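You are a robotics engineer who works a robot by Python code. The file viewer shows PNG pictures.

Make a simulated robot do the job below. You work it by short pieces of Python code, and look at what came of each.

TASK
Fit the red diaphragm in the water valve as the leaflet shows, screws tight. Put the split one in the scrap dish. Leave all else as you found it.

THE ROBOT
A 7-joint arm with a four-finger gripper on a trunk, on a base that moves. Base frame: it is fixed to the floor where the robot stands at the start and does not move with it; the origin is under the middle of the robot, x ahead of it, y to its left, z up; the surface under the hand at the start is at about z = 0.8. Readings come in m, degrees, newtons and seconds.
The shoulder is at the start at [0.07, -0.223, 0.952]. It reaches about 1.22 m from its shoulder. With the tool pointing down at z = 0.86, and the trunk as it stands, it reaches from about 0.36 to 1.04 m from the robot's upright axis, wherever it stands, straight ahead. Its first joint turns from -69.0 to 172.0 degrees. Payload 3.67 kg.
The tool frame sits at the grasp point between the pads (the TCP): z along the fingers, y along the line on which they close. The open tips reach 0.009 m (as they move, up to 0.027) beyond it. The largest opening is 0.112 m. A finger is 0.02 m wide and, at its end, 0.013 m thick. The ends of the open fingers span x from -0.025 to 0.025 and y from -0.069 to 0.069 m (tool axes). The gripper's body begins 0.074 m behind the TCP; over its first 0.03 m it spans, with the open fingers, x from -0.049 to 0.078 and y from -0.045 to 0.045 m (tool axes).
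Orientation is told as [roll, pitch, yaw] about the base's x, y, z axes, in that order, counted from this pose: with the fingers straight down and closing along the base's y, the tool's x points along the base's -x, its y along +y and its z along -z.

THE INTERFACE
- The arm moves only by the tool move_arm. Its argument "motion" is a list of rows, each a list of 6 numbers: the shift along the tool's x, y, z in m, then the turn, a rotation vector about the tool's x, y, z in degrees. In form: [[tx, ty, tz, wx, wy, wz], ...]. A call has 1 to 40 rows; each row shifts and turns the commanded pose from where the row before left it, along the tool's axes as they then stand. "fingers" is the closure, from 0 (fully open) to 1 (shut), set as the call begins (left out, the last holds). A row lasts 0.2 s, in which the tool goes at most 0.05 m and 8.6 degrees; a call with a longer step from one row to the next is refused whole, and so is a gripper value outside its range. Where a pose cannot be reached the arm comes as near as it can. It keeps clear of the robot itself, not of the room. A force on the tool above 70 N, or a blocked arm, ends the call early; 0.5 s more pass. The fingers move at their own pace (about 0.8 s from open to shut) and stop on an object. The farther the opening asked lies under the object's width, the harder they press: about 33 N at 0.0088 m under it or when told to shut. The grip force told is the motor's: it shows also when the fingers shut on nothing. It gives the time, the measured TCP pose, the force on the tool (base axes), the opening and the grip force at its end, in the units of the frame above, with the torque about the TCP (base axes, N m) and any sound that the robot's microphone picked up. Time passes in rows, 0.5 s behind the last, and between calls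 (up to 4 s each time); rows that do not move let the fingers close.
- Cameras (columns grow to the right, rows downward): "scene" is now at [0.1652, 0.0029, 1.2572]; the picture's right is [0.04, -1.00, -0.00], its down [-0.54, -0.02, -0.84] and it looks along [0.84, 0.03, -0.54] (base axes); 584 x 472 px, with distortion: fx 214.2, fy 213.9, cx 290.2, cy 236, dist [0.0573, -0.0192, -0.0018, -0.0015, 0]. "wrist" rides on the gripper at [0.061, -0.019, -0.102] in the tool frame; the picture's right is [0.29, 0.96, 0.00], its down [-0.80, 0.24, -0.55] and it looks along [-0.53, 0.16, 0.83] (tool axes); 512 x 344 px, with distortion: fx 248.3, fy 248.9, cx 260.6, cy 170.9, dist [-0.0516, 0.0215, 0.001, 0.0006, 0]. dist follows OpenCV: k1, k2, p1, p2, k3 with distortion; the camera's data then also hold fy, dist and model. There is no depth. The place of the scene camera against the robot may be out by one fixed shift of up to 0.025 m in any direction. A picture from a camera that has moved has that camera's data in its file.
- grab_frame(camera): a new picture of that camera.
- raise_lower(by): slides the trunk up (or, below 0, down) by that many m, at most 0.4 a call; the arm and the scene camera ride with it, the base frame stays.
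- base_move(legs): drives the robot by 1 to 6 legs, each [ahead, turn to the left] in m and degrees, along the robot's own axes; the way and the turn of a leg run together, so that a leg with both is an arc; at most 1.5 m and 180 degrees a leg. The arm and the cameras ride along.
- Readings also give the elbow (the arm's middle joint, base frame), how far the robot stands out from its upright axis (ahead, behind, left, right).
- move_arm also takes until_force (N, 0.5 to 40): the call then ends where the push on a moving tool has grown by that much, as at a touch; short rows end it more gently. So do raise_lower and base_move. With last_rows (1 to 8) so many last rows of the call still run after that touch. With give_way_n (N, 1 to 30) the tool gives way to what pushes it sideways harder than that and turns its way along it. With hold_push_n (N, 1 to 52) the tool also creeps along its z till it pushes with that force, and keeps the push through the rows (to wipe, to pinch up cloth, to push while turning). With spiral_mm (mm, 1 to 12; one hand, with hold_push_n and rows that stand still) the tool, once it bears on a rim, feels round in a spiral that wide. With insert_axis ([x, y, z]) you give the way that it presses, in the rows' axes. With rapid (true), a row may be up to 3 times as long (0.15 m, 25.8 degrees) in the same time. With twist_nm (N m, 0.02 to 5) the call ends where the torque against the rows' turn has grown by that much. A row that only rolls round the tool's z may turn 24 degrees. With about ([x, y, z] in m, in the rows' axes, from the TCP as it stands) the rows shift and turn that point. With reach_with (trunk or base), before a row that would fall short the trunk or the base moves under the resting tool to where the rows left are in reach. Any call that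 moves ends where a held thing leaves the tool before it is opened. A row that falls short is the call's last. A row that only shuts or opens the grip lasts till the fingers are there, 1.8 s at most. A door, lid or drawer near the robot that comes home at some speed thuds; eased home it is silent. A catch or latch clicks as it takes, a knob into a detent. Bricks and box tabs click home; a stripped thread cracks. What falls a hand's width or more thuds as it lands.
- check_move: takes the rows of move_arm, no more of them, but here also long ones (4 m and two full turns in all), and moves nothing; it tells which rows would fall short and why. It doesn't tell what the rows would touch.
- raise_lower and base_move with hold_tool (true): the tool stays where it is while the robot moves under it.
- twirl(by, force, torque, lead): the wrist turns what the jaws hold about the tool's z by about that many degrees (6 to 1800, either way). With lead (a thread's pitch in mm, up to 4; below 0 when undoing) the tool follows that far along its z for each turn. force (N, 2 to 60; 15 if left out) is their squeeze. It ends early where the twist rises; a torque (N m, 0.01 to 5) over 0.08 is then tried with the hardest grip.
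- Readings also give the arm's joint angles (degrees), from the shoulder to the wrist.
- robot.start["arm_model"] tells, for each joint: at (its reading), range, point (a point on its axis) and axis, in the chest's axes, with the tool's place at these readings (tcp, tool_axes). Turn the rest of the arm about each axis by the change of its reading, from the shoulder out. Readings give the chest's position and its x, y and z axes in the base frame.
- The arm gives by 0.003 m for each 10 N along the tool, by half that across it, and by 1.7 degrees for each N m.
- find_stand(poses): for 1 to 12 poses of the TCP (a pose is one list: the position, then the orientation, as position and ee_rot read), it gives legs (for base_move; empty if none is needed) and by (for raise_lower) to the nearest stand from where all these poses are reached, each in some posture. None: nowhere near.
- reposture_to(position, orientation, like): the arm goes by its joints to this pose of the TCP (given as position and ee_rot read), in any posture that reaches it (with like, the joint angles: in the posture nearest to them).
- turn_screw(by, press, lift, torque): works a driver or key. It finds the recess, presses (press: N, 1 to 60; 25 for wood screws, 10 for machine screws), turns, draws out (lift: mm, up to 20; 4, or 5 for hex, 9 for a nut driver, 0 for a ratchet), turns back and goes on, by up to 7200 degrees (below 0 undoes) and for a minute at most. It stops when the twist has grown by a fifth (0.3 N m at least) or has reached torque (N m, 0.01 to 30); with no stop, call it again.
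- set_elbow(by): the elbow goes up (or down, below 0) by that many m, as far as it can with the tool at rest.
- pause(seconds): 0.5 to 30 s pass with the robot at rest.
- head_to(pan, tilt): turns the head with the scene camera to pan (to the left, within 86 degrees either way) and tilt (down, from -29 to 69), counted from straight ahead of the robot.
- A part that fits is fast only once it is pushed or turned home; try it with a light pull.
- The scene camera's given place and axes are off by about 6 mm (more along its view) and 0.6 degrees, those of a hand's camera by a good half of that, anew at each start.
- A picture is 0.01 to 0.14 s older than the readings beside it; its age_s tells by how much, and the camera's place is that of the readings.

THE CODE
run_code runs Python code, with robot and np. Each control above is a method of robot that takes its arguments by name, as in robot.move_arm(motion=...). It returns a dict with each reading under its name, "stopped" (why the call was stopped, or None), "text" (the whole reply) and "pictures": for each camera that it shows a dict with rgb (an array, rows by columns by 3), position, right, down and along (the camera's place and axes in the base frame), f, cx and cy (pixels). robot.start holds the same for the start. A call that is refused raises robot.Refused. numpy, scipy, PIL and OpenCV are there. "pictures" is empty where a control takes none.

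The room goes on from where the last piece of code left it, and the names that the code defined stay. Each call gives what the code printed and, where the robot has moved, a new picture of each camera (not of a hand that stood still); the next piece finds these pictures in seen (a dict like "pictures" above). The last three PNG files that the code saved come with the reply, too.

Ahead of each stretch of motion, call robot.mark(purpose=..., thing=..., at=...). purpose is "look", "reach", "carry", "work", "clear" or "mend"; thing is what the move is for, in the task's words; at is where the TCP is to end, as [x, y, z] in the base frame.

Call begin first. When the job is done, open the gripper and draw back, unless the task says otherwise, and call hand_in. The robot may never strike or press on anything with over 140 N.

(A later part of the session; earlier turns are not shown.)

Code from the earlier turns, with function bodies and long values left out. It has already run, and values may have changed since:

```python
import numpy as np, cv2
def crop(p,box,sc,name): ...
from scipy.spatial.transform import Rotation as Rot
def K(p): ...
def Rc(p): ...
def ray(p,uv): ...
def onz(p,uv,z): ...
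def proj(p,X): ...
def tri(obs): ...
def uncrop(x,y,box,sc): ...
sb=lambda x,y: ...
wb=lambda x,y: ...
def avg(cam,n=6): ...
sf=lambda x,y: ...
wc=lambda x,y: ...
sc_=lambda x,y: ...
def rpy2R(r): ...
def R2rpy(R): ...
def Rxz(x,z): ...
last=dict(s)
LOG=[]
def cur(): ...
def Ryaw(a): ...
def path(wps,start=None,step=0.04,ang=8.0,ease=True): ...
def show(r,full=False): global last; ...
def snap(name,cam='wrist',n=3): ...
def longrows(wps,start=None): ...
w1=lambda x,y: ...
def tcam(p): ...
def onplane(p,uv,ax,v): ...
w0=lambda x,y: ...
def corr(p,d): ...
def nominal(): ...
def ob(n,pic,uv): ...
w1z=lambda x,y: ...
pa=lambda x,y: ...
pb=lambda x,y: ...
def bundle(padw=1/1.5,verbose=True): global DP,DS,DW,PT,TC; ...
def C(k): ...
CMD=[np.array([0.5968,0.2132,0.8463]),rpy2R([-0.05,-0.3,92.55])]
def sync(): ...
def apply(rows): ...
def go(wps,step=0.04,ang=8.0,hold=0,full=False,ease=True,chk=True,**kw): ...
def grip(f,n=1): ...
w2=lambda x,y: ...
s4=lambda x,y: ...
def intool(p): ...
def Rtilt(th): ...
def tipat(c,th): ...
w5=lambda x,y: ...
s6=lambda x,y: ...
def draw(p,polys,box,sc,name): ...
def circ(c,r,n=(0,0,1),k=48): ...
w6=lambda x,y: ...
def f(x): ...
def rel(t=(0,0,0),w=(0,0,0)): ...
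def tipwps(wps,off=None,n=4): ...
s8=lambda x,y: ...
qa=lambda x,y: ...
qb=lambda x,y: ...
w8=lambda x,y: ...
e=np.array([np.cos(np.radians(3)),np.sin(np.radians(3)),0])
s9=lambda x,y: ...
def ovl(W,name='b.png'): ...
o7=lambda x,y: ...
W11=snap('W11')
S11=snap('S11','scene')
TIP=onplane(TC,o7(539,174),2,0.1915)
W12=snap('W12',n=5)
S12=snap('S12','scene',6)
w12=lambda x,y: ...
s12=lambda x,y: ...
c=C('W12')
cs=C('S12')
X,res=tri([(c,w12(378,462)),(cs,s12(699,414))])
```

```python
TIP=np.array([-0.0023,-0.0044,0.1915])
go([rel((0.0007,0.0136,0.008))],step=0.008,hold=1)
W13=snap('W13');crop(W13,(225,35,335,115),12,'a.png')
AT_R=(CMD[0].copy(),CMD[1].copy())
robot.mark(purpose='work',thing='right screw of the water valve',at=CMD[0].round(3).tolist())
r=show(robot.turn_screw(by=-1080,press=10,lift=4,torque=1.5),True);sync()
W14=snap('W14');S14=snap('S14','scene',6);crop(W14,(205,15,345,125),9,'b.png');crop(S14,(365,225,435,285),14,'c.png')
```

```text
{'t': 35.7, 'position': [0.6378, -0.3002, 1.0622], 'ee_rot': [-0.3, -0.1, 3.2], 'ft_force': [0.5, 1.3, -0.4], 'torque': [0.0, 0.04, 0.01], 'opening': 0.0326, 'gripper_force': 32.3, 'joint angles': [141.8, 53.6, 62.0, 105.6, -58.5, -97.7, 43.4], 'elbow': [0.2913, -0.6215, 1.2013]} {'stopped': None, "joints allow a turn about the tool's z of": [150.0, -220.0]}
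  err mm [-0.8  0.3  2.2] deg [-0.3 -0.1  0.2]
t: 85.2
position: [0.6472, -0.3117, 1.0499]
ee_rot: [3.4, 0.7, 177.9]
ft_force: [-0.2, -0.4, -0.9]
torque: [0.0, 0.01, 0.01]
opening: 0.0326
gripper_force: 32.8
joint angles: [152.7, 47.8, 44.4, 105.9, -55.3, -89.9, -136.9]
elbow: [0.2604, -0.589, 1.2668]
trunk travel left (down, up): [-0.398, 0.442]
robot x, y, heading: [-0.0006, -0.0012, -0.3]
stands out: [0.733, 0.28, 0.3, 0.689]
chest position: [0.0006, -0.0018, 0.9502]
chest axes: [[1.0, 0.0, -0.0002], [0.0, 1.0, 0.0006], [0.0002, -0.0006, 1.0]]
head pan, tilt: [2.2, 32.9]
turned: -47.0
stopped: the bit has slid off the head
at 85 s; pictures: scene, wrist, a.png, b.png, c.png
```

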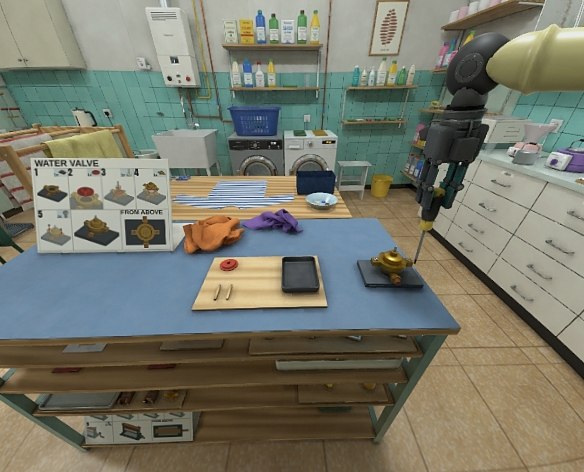

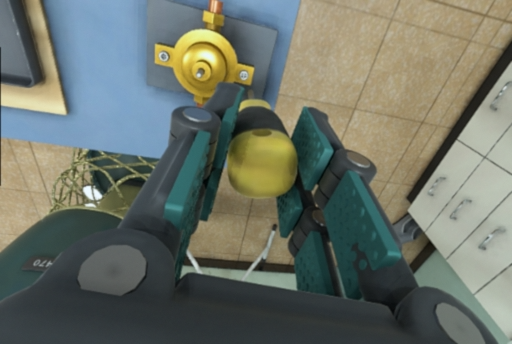

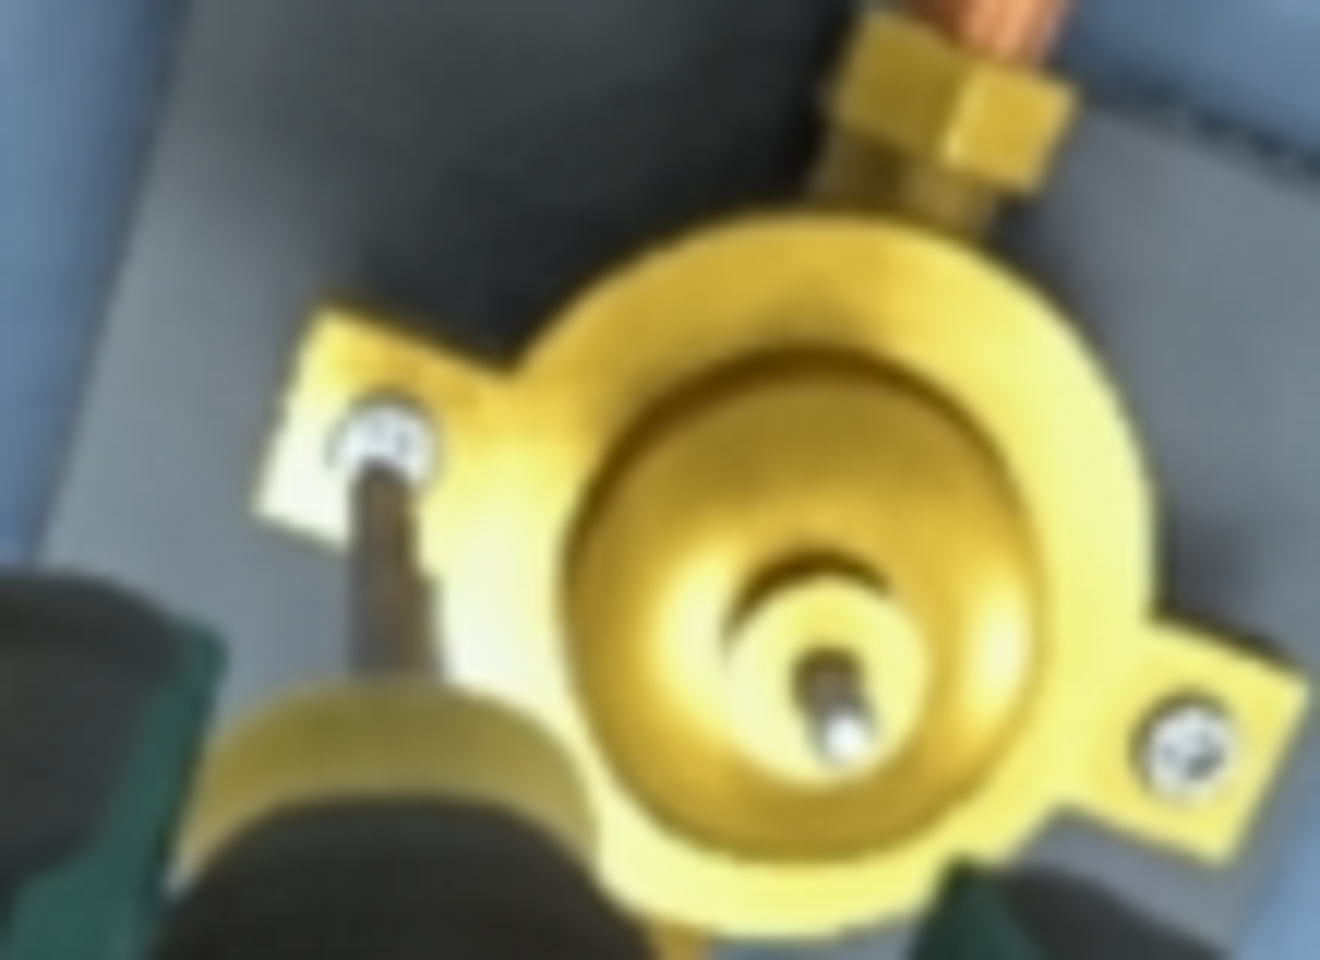

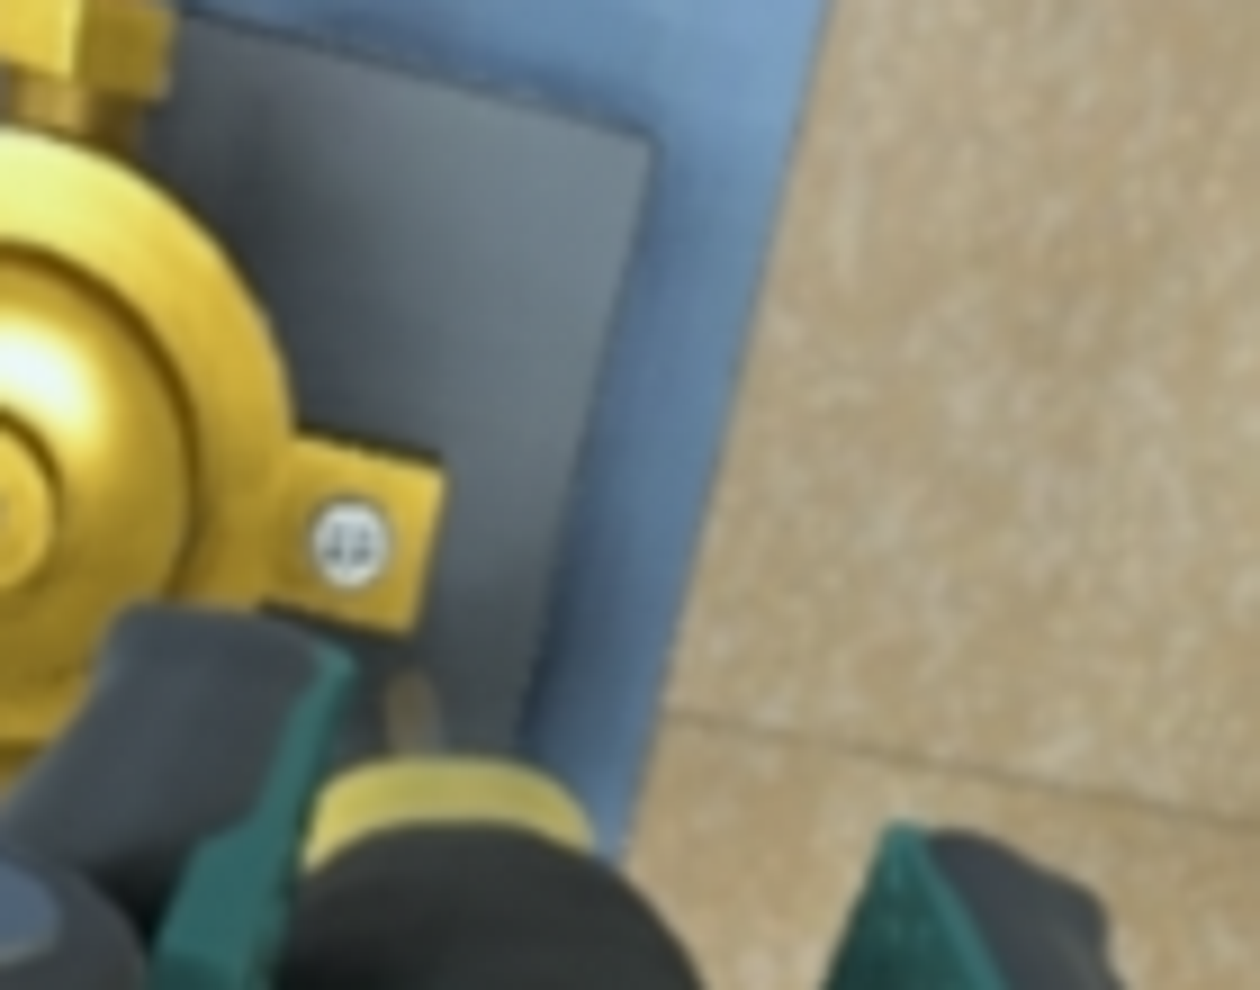

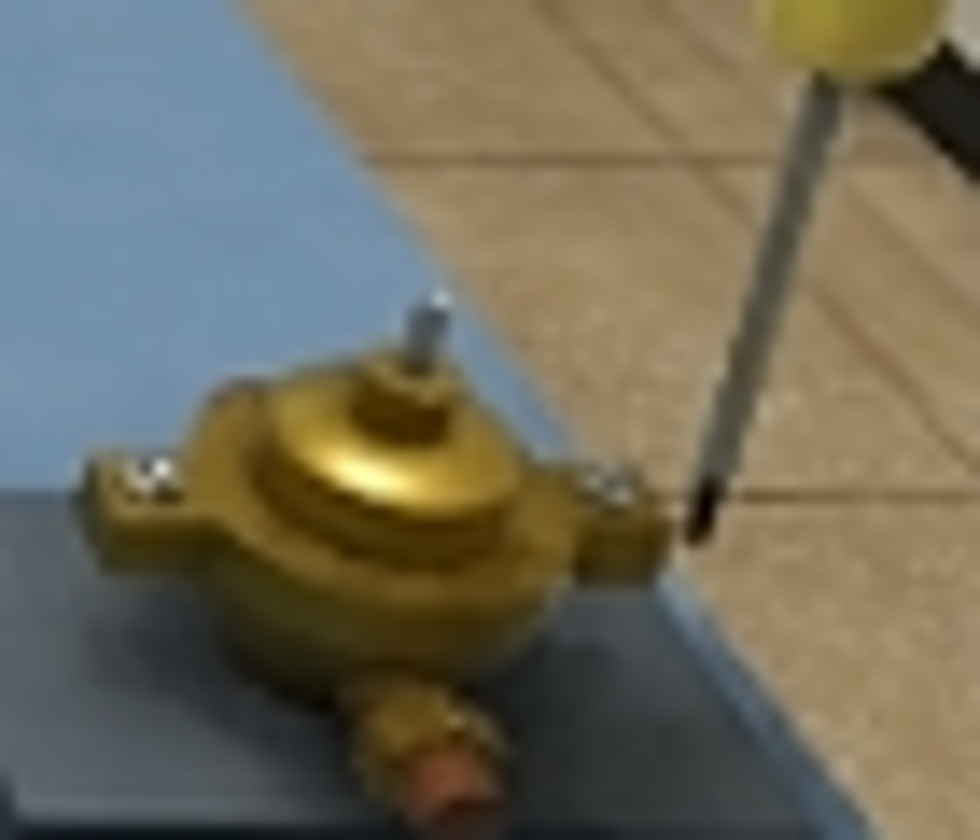

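```python
w14=lambda x,y:uncrop(x,y,(205,15),9)
ob('scrR','W14',w14(350,543));ob('eRN','W14',w14(411,634));ob('eRF','W14',w14(447,471));ob('pFR','W14',w14(655,146));ob('scrR','S14',s12(612,480));ob('pin','S14',s12(430,303))
ob('scrR','W13',w12(384,449));ob('scrL','W13',w12(1188,747));ob('pin','W13',w12(846,739));ob('eRN','W13',w12(328,309));ob('eRF','W13',w12(253,512));ob('eLN','W13',w12(1311,686));ob('eLF','W13',w12(1226,866))
bundle(verbose=False)
for n in('scrR','scrL','pin','eRN','eRF','eLN','eLF','corner'):print(n,PT[n].round(4))
print('DW',(DW[:3]*1e3).round(1),np.degrees(DW[3:]).round(2),TC['position'].round(4))
print(tri([(TC,w14(407,668)),(tcam(C('S14')),s12(693,547))]))
print(onplane(TC,w14(407,668),2,0.1915).round(4))
ovl(W14)
```

```text
scrR [ 0.6418 -0.305   0.8624]
scrL [ 0.6413 -0.2186  0.8619]
pin [ 0.6415 -0.2615  0.9047]
eRN [ 0.6331 -0.3145  0.8588]
eRF [ 0.6526 -0.3144  0.8587]
eLN [ 0.6319 -0.2085  0.8565]
eLF [ 0.6512 -0.2087  0.8598]
corner [ 0.4799 -0.3672  0.7984]
DW [ 0.4 -1.2  4.9] [-0.25  0.07 -0.07] [ 0.0596 -0.0179 -0.0976]
(array([-0.0211, -0.0062,  0.1923]), [array([0.2, 0.1]), array([-0.1, -0. ])])
[-0.0208 -0.0064  0.1915]
at 85 s; pictures: b.png
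```

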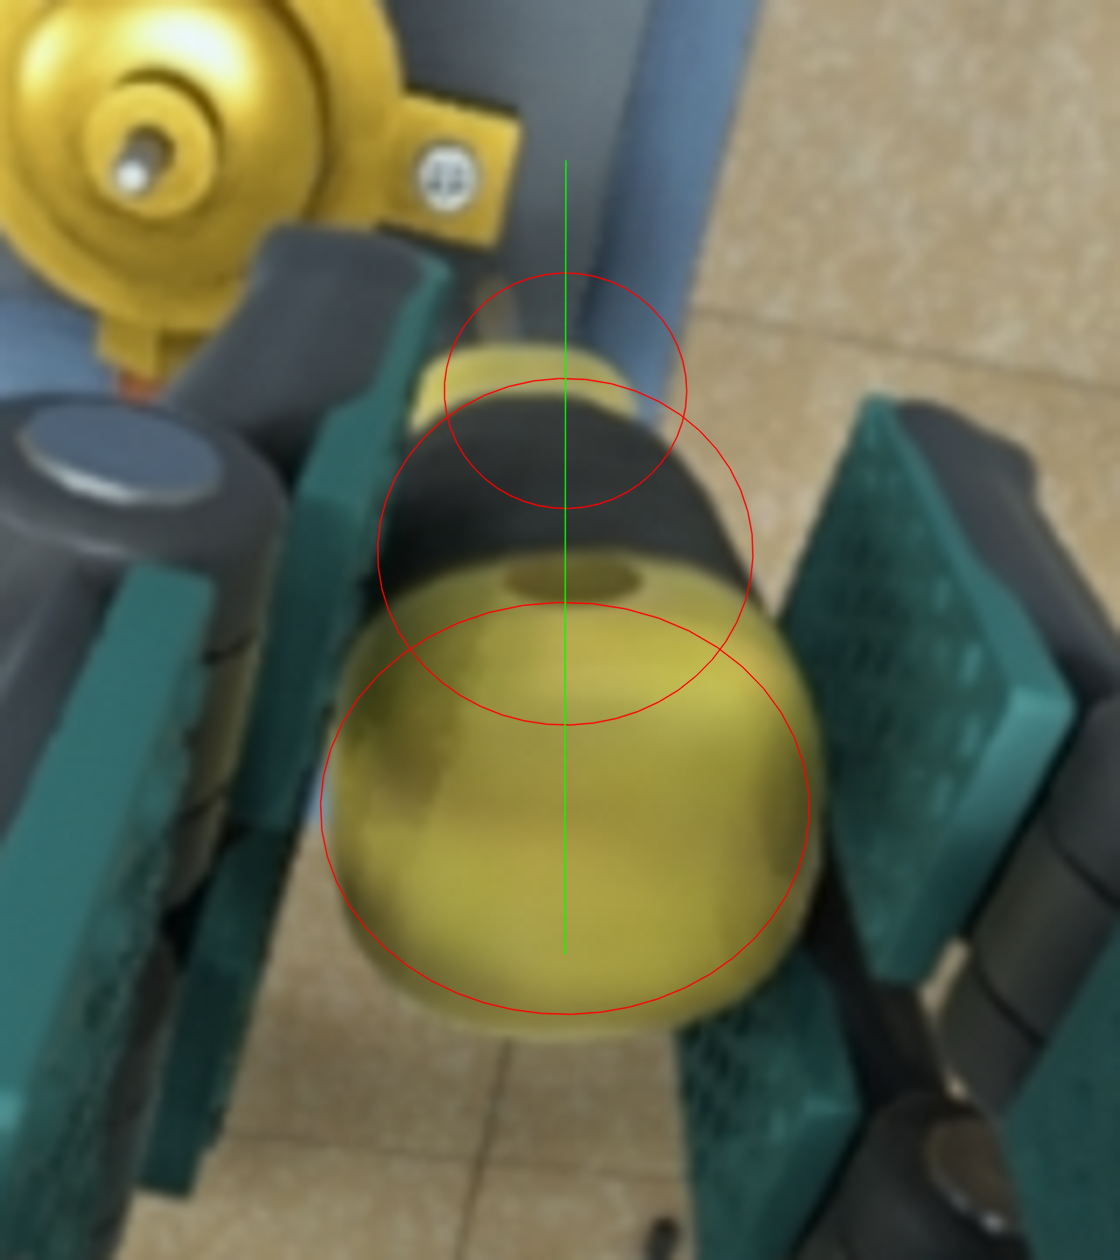

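```python
def apply(rows,about=None):
    p,R=CMD;a=np.zeros(3) if about is None else np.array(about,float)
    for r in rows:
        A=p+R@a+R@np.array(r[:3],float);R=R@Rot.from_rotvec(r[3:],degrees=True).as_matrix();p=A-R@a
    CMD[0],CMD[1]=p,R
def rollrows(deg,mx=23.5):
    n=int(np.ceil(abs(deg)/mx+1));w=np.ones(n)
    if n>=3: w[0]=w[-1]=0.5
    return [[0,0,0,0,0,float(deg*k/w.sum())] for k in w]
def mv(rows,about=None,full=False,quiet=False,**kw):
    if about is not None: kw['about']=[float(v) for v in about]
    r=robot.move_arm(motion=[[float(v) for v in q] for q in rows],**kw)
    if quiet:
        global last;last=r;LOG.append({k:v for k,v in r.items() if k!='pictures'})
    else: show(r,full)
    apply(rows,about)
    e=np.array(r['position'])-CMD[0];er=Rot.from_matrix(cur()[1]@CMD[1].T).as_rotvec(degrees=True)
    if not quiet: print('  err mm',(e*1e3).round(1),'deg',er.round(1))
    return r
def rowsto(wps,about,step=0.03,ang=8):
    a=np.array(about,float)
    return path(wps,start=(CMD[0]+CMD[1]@a,CMD[1]),step=step,ang=ang)
TIP=np.array([-0.021,-0.0063,0.192])
CMD[0]=C('W14')['position']-W14['Rt']@TC['position']-np.array([0,0,0.0015]);print(CMD[0],last['position'])
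CMD[0]=(CMD[0]+np.array(last['position'])-[0,0,0.0015])/2
t0=CMD[0]+CMD[1]@TIP;print('tip now',t0)
robot.mark(purpose='mend',thing='screwdriver that slid off the right screw',at=[0.642,-0.29,1.062])
rows=rowsto([(t0+[0,0,0.016],None),([0.631,-0.306,0.875],Ryaw(178))],TIP,step=0.012)+rollrows(283)+[[0]*6]
mv(rows,about=TIP,full=True)
W15=snap('W15',n=5);S15=snap('S15','scene',6);crop(W15,(205,15,345,125),9,'b.png');crop(S15,(365,225,435,285),14,'c.png')
```

```text
[ 0.64666021 -0.31096214  1.04876571] [0.6472, -0.3117, 1.0499]
tip now [ 0.62810349 -0.31574207  0.85630495]
Traceback (most recent call last):
  File "code35", line 30, in <module>
    mv(rows,about=TIP,full=True)
    ~~^^^^^^^^^^^^^^^^^^^^^^^^^^
  File "code35", line 13, in mv
    r=robot.move_arm(motion=[[float(v) for v in q] for q in rows],**kw)
Refused: row 5 steps farther than a row can; nothing moved
at 85 s; pictures: scene, wrist
```

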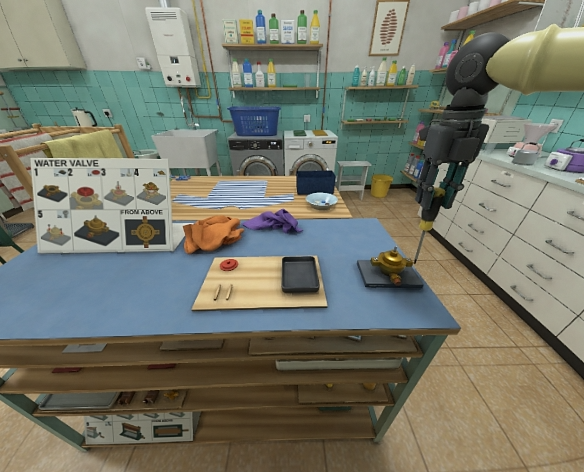

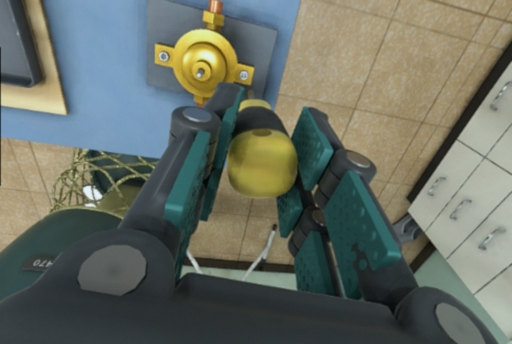

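```python
def chain(parts):
    """parts: ('to',wps,step) or ('roll',deg) or ('hold',n); returns rows from CMD"""
    save=(CMD[0].copy(),CMD[1].copy());rows=[]
    for q in parts:
        if q[0]=='to': rr=path(q[1],start=tuple(CMD),step=q[2])
        elif q[0]=='roll': rr=rollrows(q[1])
        elif q[0]=='rows': rr=q[1]
        else: rr=[[0]*6]*q[1]
        apply(rr);rows+=rr
    CMD[0],CMD[1]=save;return rows
Rn=Ryaw(-105)
rows=chain([('to',[(CMD[0]+[0,0,0.012],None),([0.647,-0.318,1.072],Ryaw(178))],0.015),('roll',283),('to',[(np.array([0.632,-0.305,0.874])-Rn@TIP,Rn)],0.02),('hold',1)])
print(robot.check_move(motion=rows)['text'])
mv(rows,full=True)
W15=snap('W15',n=5);S15=snap('S15','scene',6);crop(W15,(205,15,345,125),9,'b.png');crop(S15,(365,225,435,285),14,'c.png')
```

```text
every row is in reach
t: 89.7
position: [0.6432, -0.2855, 1.0668]
ee_rot: [0.0, 0.1, -104.9]
ft_force: [0.6, 0.4, -0.8]
torque: [0.02, 0.0, -0.04]
opening: 0.0326
gripper_force: 32.8
joint angles: [169.3, 21.1, 11.2, 104.8, -24.1, -70.0, 121.4]
elbow: [0.1956, -0.4029, 1.4231]
joints allow a turn about the tool's z of: [50.0, -330.0]
trunk travel left (down, up): [-0.398, 0.442]
robot x, y, heading: [-0.0006, -0.0012, -0.3]
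stands out: [0.701, 0.28, 0.3, 0.486]
chest position: [0.0005, -0.0018, 0.95]
chest axes: [[1.0, -0.0001, -0.0002], [0.0001, 1.0, 0.0005], [0.0002, -0.0005, 1.0]]
head pan, tilt: [2.2, 32.9]
  err mm [-0.3  0.8  0.8] deg [ 0.1 -0.   0.1]
at 90 s; pictures: scene, wrist, b.png, c.png
```

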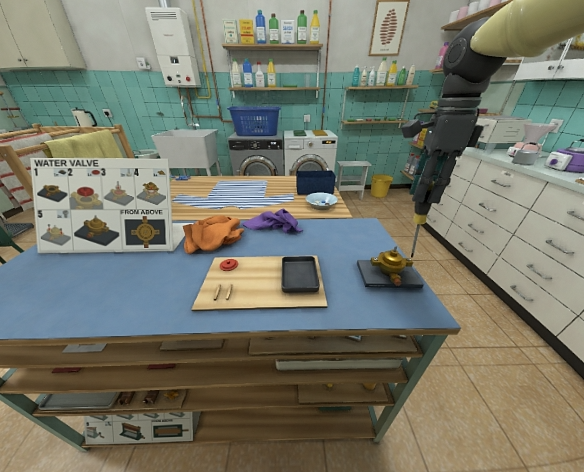

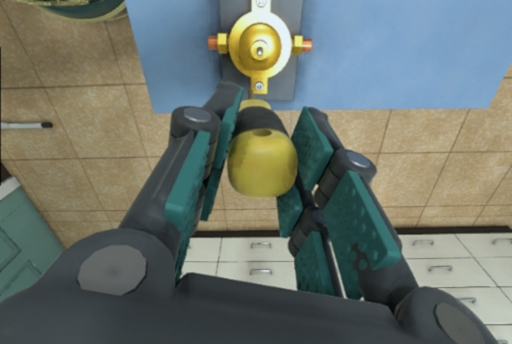

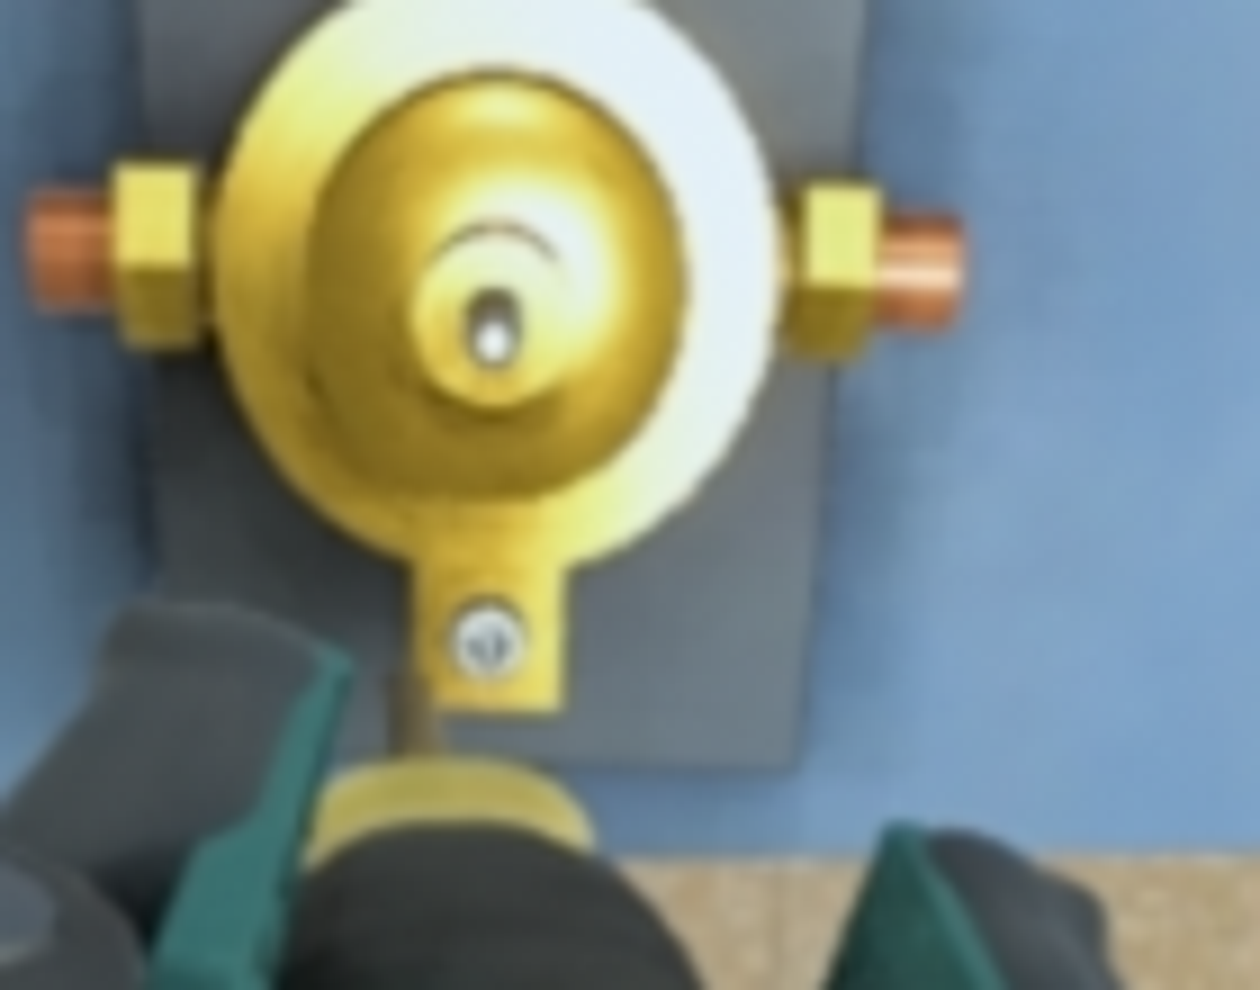

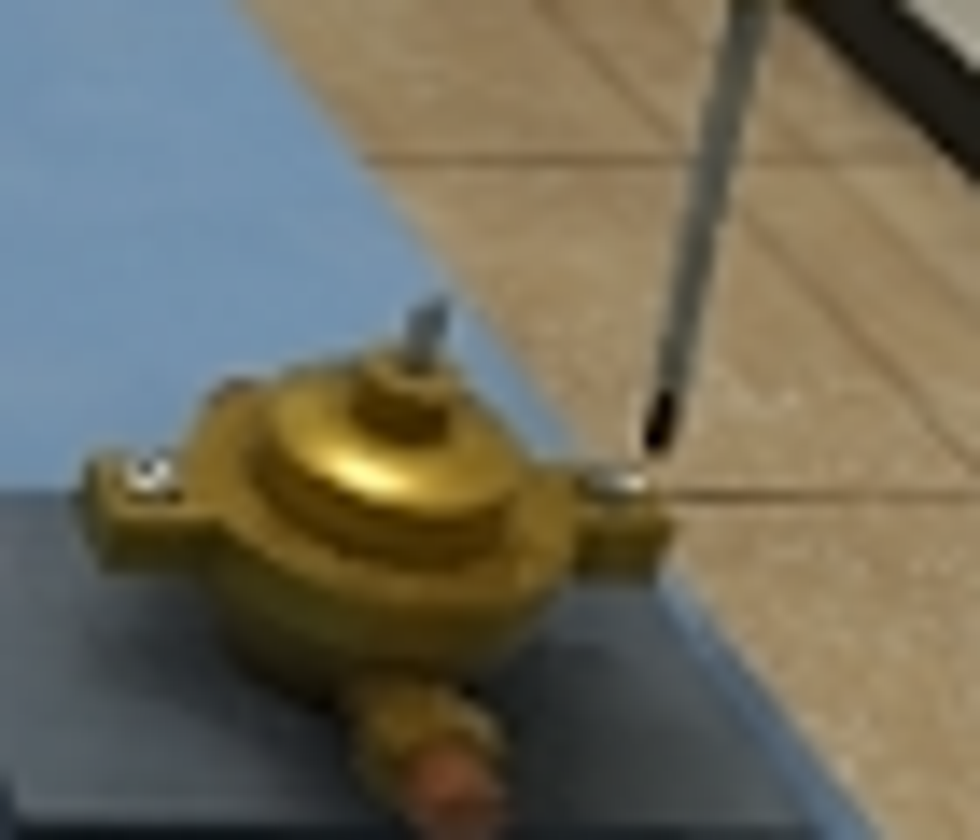

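```python
ob('scrR','W15',w14(489,641));ob('pin','W15',w14(493,345));ob('eRF','W15',w14(563,713));ob('pFR','W15',w14(795,768));ob('scrR','S15',s12(614,480))
bundle(verbose=False);print(PT['scrR'].round(4),PT['pin'].round(4))
print('tip tri',tri([(C('W15'),w14(406,668)),(C('S15'),s12(654,455))]))
tz=(C('W15')['position']-W15['Rt']@TC['position']);print('tcp',tz.round(4))
a=onplane(TC,w14(406,668),2,0.192);b=onplane(TC,w14(489,641),2,tz[2]-0.8628);print(a.round(4),b.round(4),(b-a).round(4))
```

```text
[ 0.6418 -0.305   0.8624] [ 0.6414 -0.2617  0.9048]
tip tri (array([ 0.6315, -0.3046,  0.8768]), [array([-0.,  0.]), array([ 0., -0.])])
tcp [ 0.6433 -0.2861  1.0664]
[-0.0211 -0.0066  0.192 ] [-0.0177  0.0035  0.2036] [0.0034 0.0101 0.0116]
at 90 s; pictures: none, as the robot has not moved
```

```python
robot.mark(purpose='work',thing='right screw of the water valve',at=[0.642,-0.305,1.051])
rows=chain([('to',[rel((0.004,0.010,0.005))],0.006),('hold',1),('rows',[[0,0,0.002,0,0,0]]*7)])
r=mv(rows,until_force=5,full=True)
W16=snap('W16',n=5);S16=snap('S16','scene',6);crop(W16,(225,55,295,115),16,'b.png');crop(S16,(385,235,435,275),20,'c.png')
```

```text
t: 92.7
position: [0.6539, -0.2859, 1.0516]
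ee_rot: [0.1, 0.0, -104.8]
ft_force: [0.2, -0.8, 2.1]
torque: [-0.05, 0.05, 0.03]
opening: 0.0326
gripper_force: 32.5
joint angles: [167.6, 20.9, 11.3, 104.6, -24.5, -68.4, 121.5]
elbow: [0.2098, -0.401, 1.4194]
joints allow a turn about the tool's z of: [90.0, -330.0]
trunk travel left (down, up): [-0.398, 0.442]
robot x, y, heading: [-0.0006, -0.0012, -0.3]
stands out: [0.712, 0.28, 0.3, 0.484]
chest position: [0.0004, -0.0016, 0.9501]
chest axes: [[1.0, 0.0, 0.0], [0.0, 1.0, 0.0003], [0.0, -0.0003, 1.0]]
head pan, tilt: [2.2, 32.9]
stopped in row 11: the force on the tool changed by as much as was asked; the commanded pose now lies on the row's line, as far along as the tool got
  err mm [-0.3 -0.8  4.6] deg [-0.  -0.1  0.2]
at 93 s; pictures: scene, wrist, b.png, c.png
```

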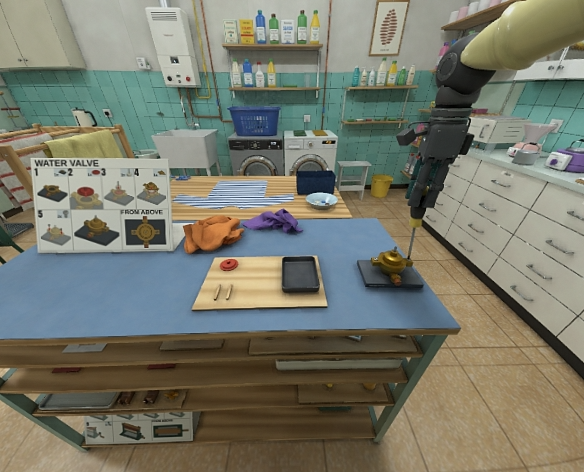

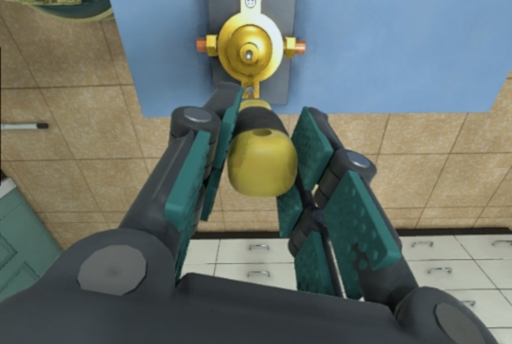

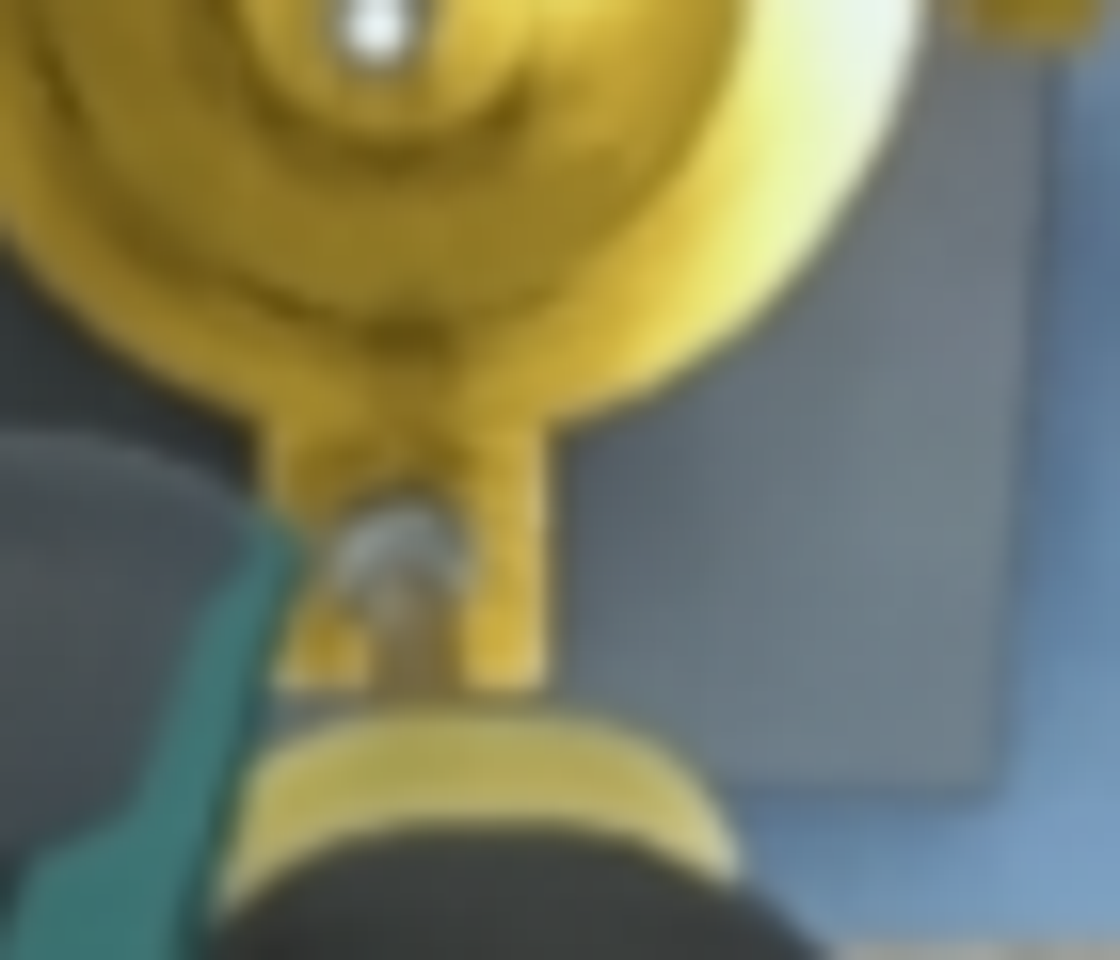

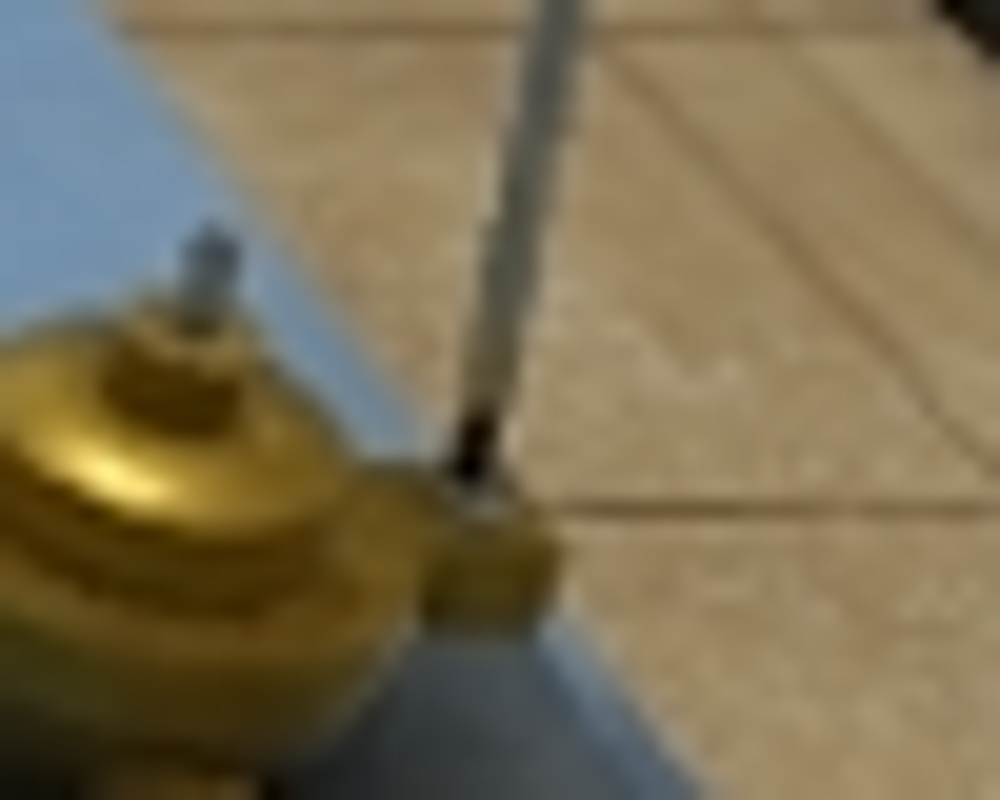

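```python
CMD[0][2]=1.0505
rows=chain([('hold',3),('to',[(np.array([0.6420,-0.3054,CMD[0][2]]),None)],0.004),('hold',3)])
r=mv(rows,hold_push_n=10,full=True);CMD[0][2]=r['position'][2]-0.004
W17=snap('W17',n=5);S17=snap('S17','scene',6);crop(W17,(225,45,295,105),16,'b.png');crop(S17,(385,235,435,275),20,'c.png');ovl(W17,'a.png')
```

```text
t: 95.5
position: [0.6413, -0.3039, 1.0517]
ee_rot: [0.7, 0.1, -104.8]
ft_force: [1.2, 1.1, 10.3]
mean force: [1.61, 0.42, 8.5]
torque: [0.02, -0.37, -0.02]
opening: 0.0322
gripper_force: 32.8
joint angles: [169.5, 22.1, 9.3, 106.2, -25.3, -67.7, 120.3]
elbow: [0.1924, -0.4123, 1.4215]
joints allow a turn about the tool's z of: [50.0, -330.0]
trunk travel left (down, up): [-0.398, 0.442]
robot x, y, heading: [-0.0006, -0.0012, -0.3]
stands out: [0.697, 0.28, 0.3, 0.495]
chest position: [0.0001, -0.0014, 0.9501]
chest axes: [[1.0, 0.0, 0.0003], [0.0, 1.0, 0.0001], [-0.0003, -0.0001, 1.0]]
head pan, tilt: [2.2, 32.9]
  err mm [-0.7  1.5  1.2] deg [-0.1 -0.7  0.2]
at 96 s; pictures: scene, wrist, b.png, c.png, a.png
```

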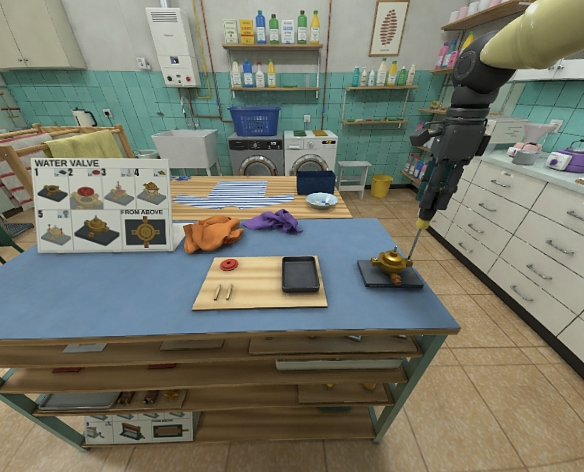

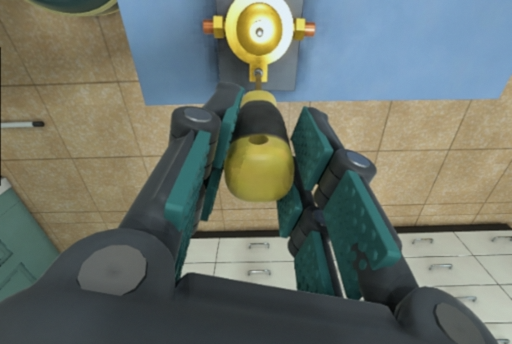

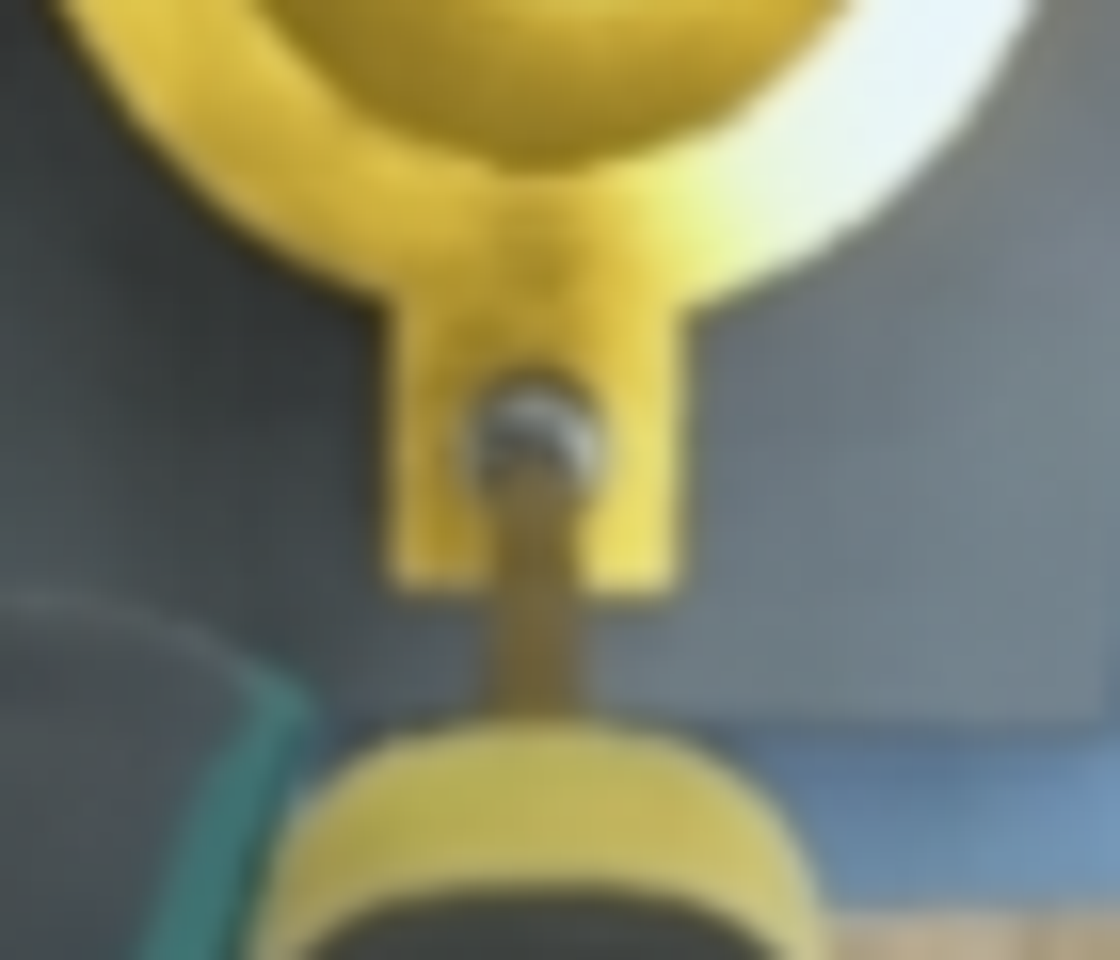

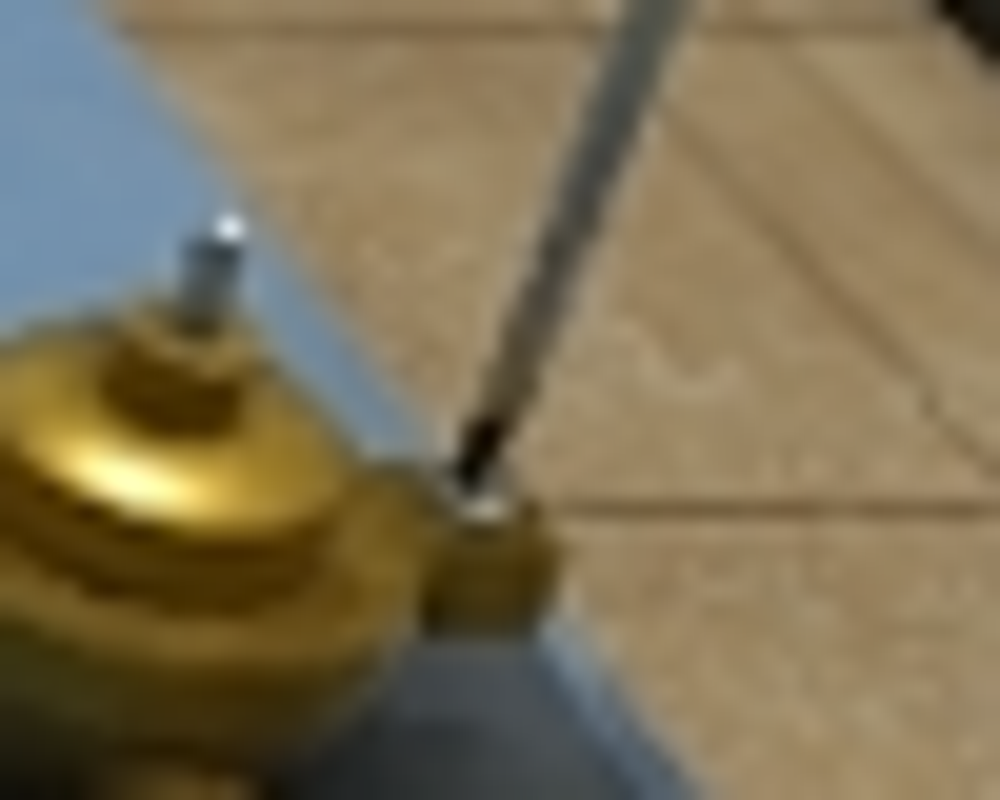

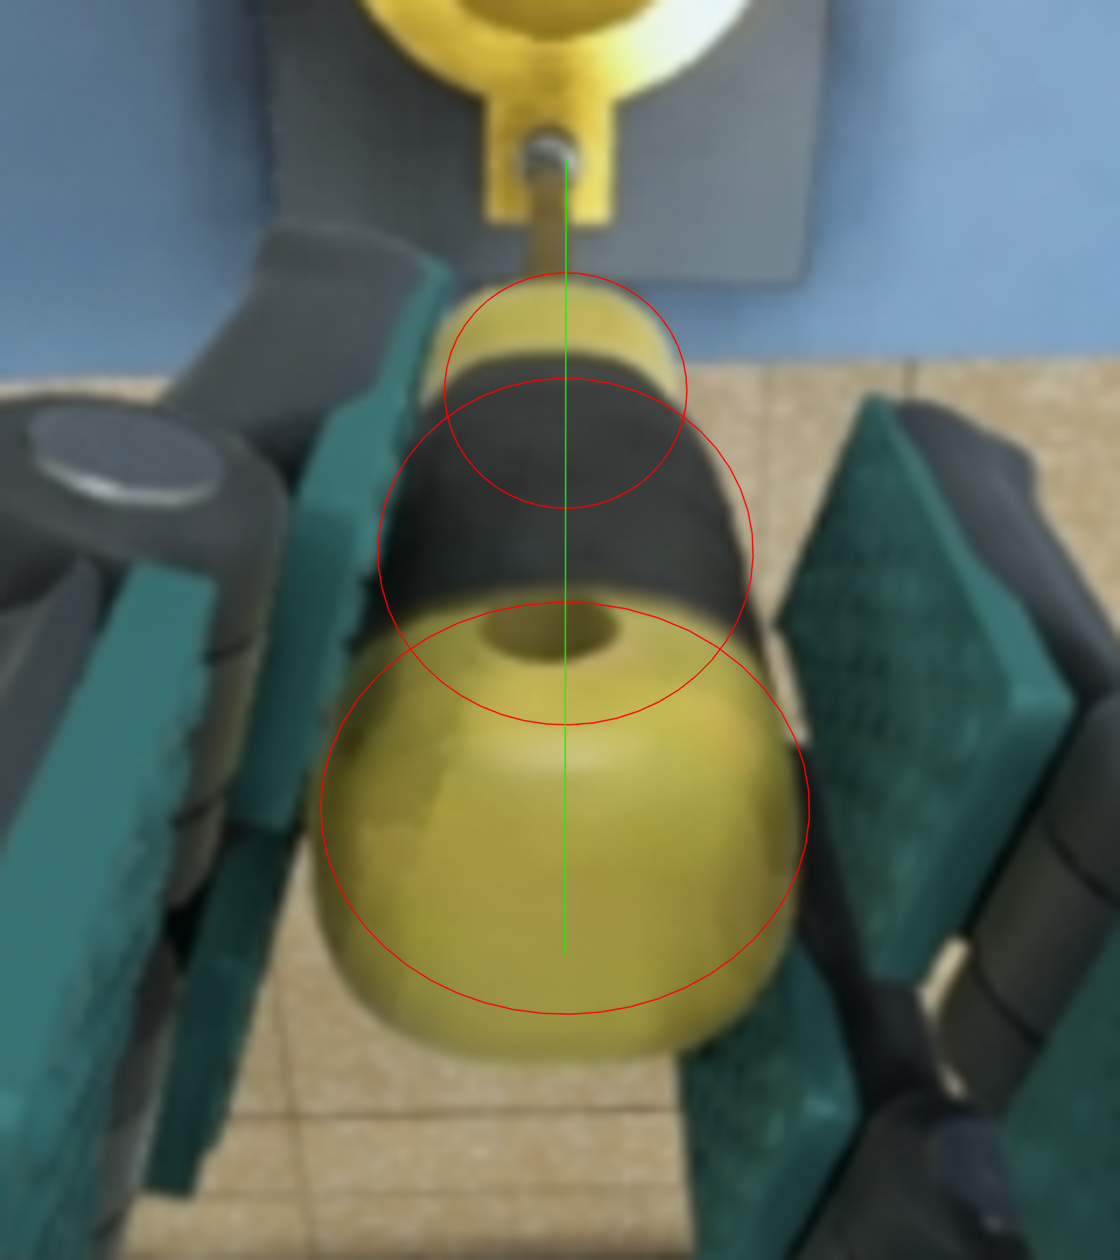

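```python
r=mv([[0,0,0,0,0,-8]]*8,hold_push_n=12,full=True);CMD[0][2]=r['position'][2]-0.004
W18=snap('W18',n=5);crop(W18,(225,45,295,105),16,'b.png');ovl(W18,'a.png')
```

```text
t: 97.6
position: [0.6428, -0.3029, 1.0511]
ee_rot: [0.3, -0.6, -41.1]
ft_force: [2.9, -0.3, 11.2]
torque: [-0.02, -0.33, -0.05]
opening: 0.0322
gripper_force: 33.0
joint angles: [165.9, 33.4, 21.0, 106.1, -37.9, -74.6, 68.5]
elbow: [0.2119, -0.5008, 1.3674]
joints allow a turn about the tool's z of: [120.0, -260.0]
trunk travel left (down, up): [-0.398, 0.442]
robot x, y, heading: [-0.0006, -0.0012, -0.3]
stands out: [0.699, 0.28, 0.3, 0.591]
chest position: [0.0002, -0.0013, 0.9502]
chest axes: [[1.0, 0.0, 0.0002], [0.0, 1.0, -0.0001], [-0.0002, 0.0001, 1.0]]
head pan, tilt: [2.2, 32.9]
  err mm [0.8 2.5 3.4] deg [-0.2 -0.6 -0.1]
at 98 s; pictures: scene, wrist, b.png, a.png
```

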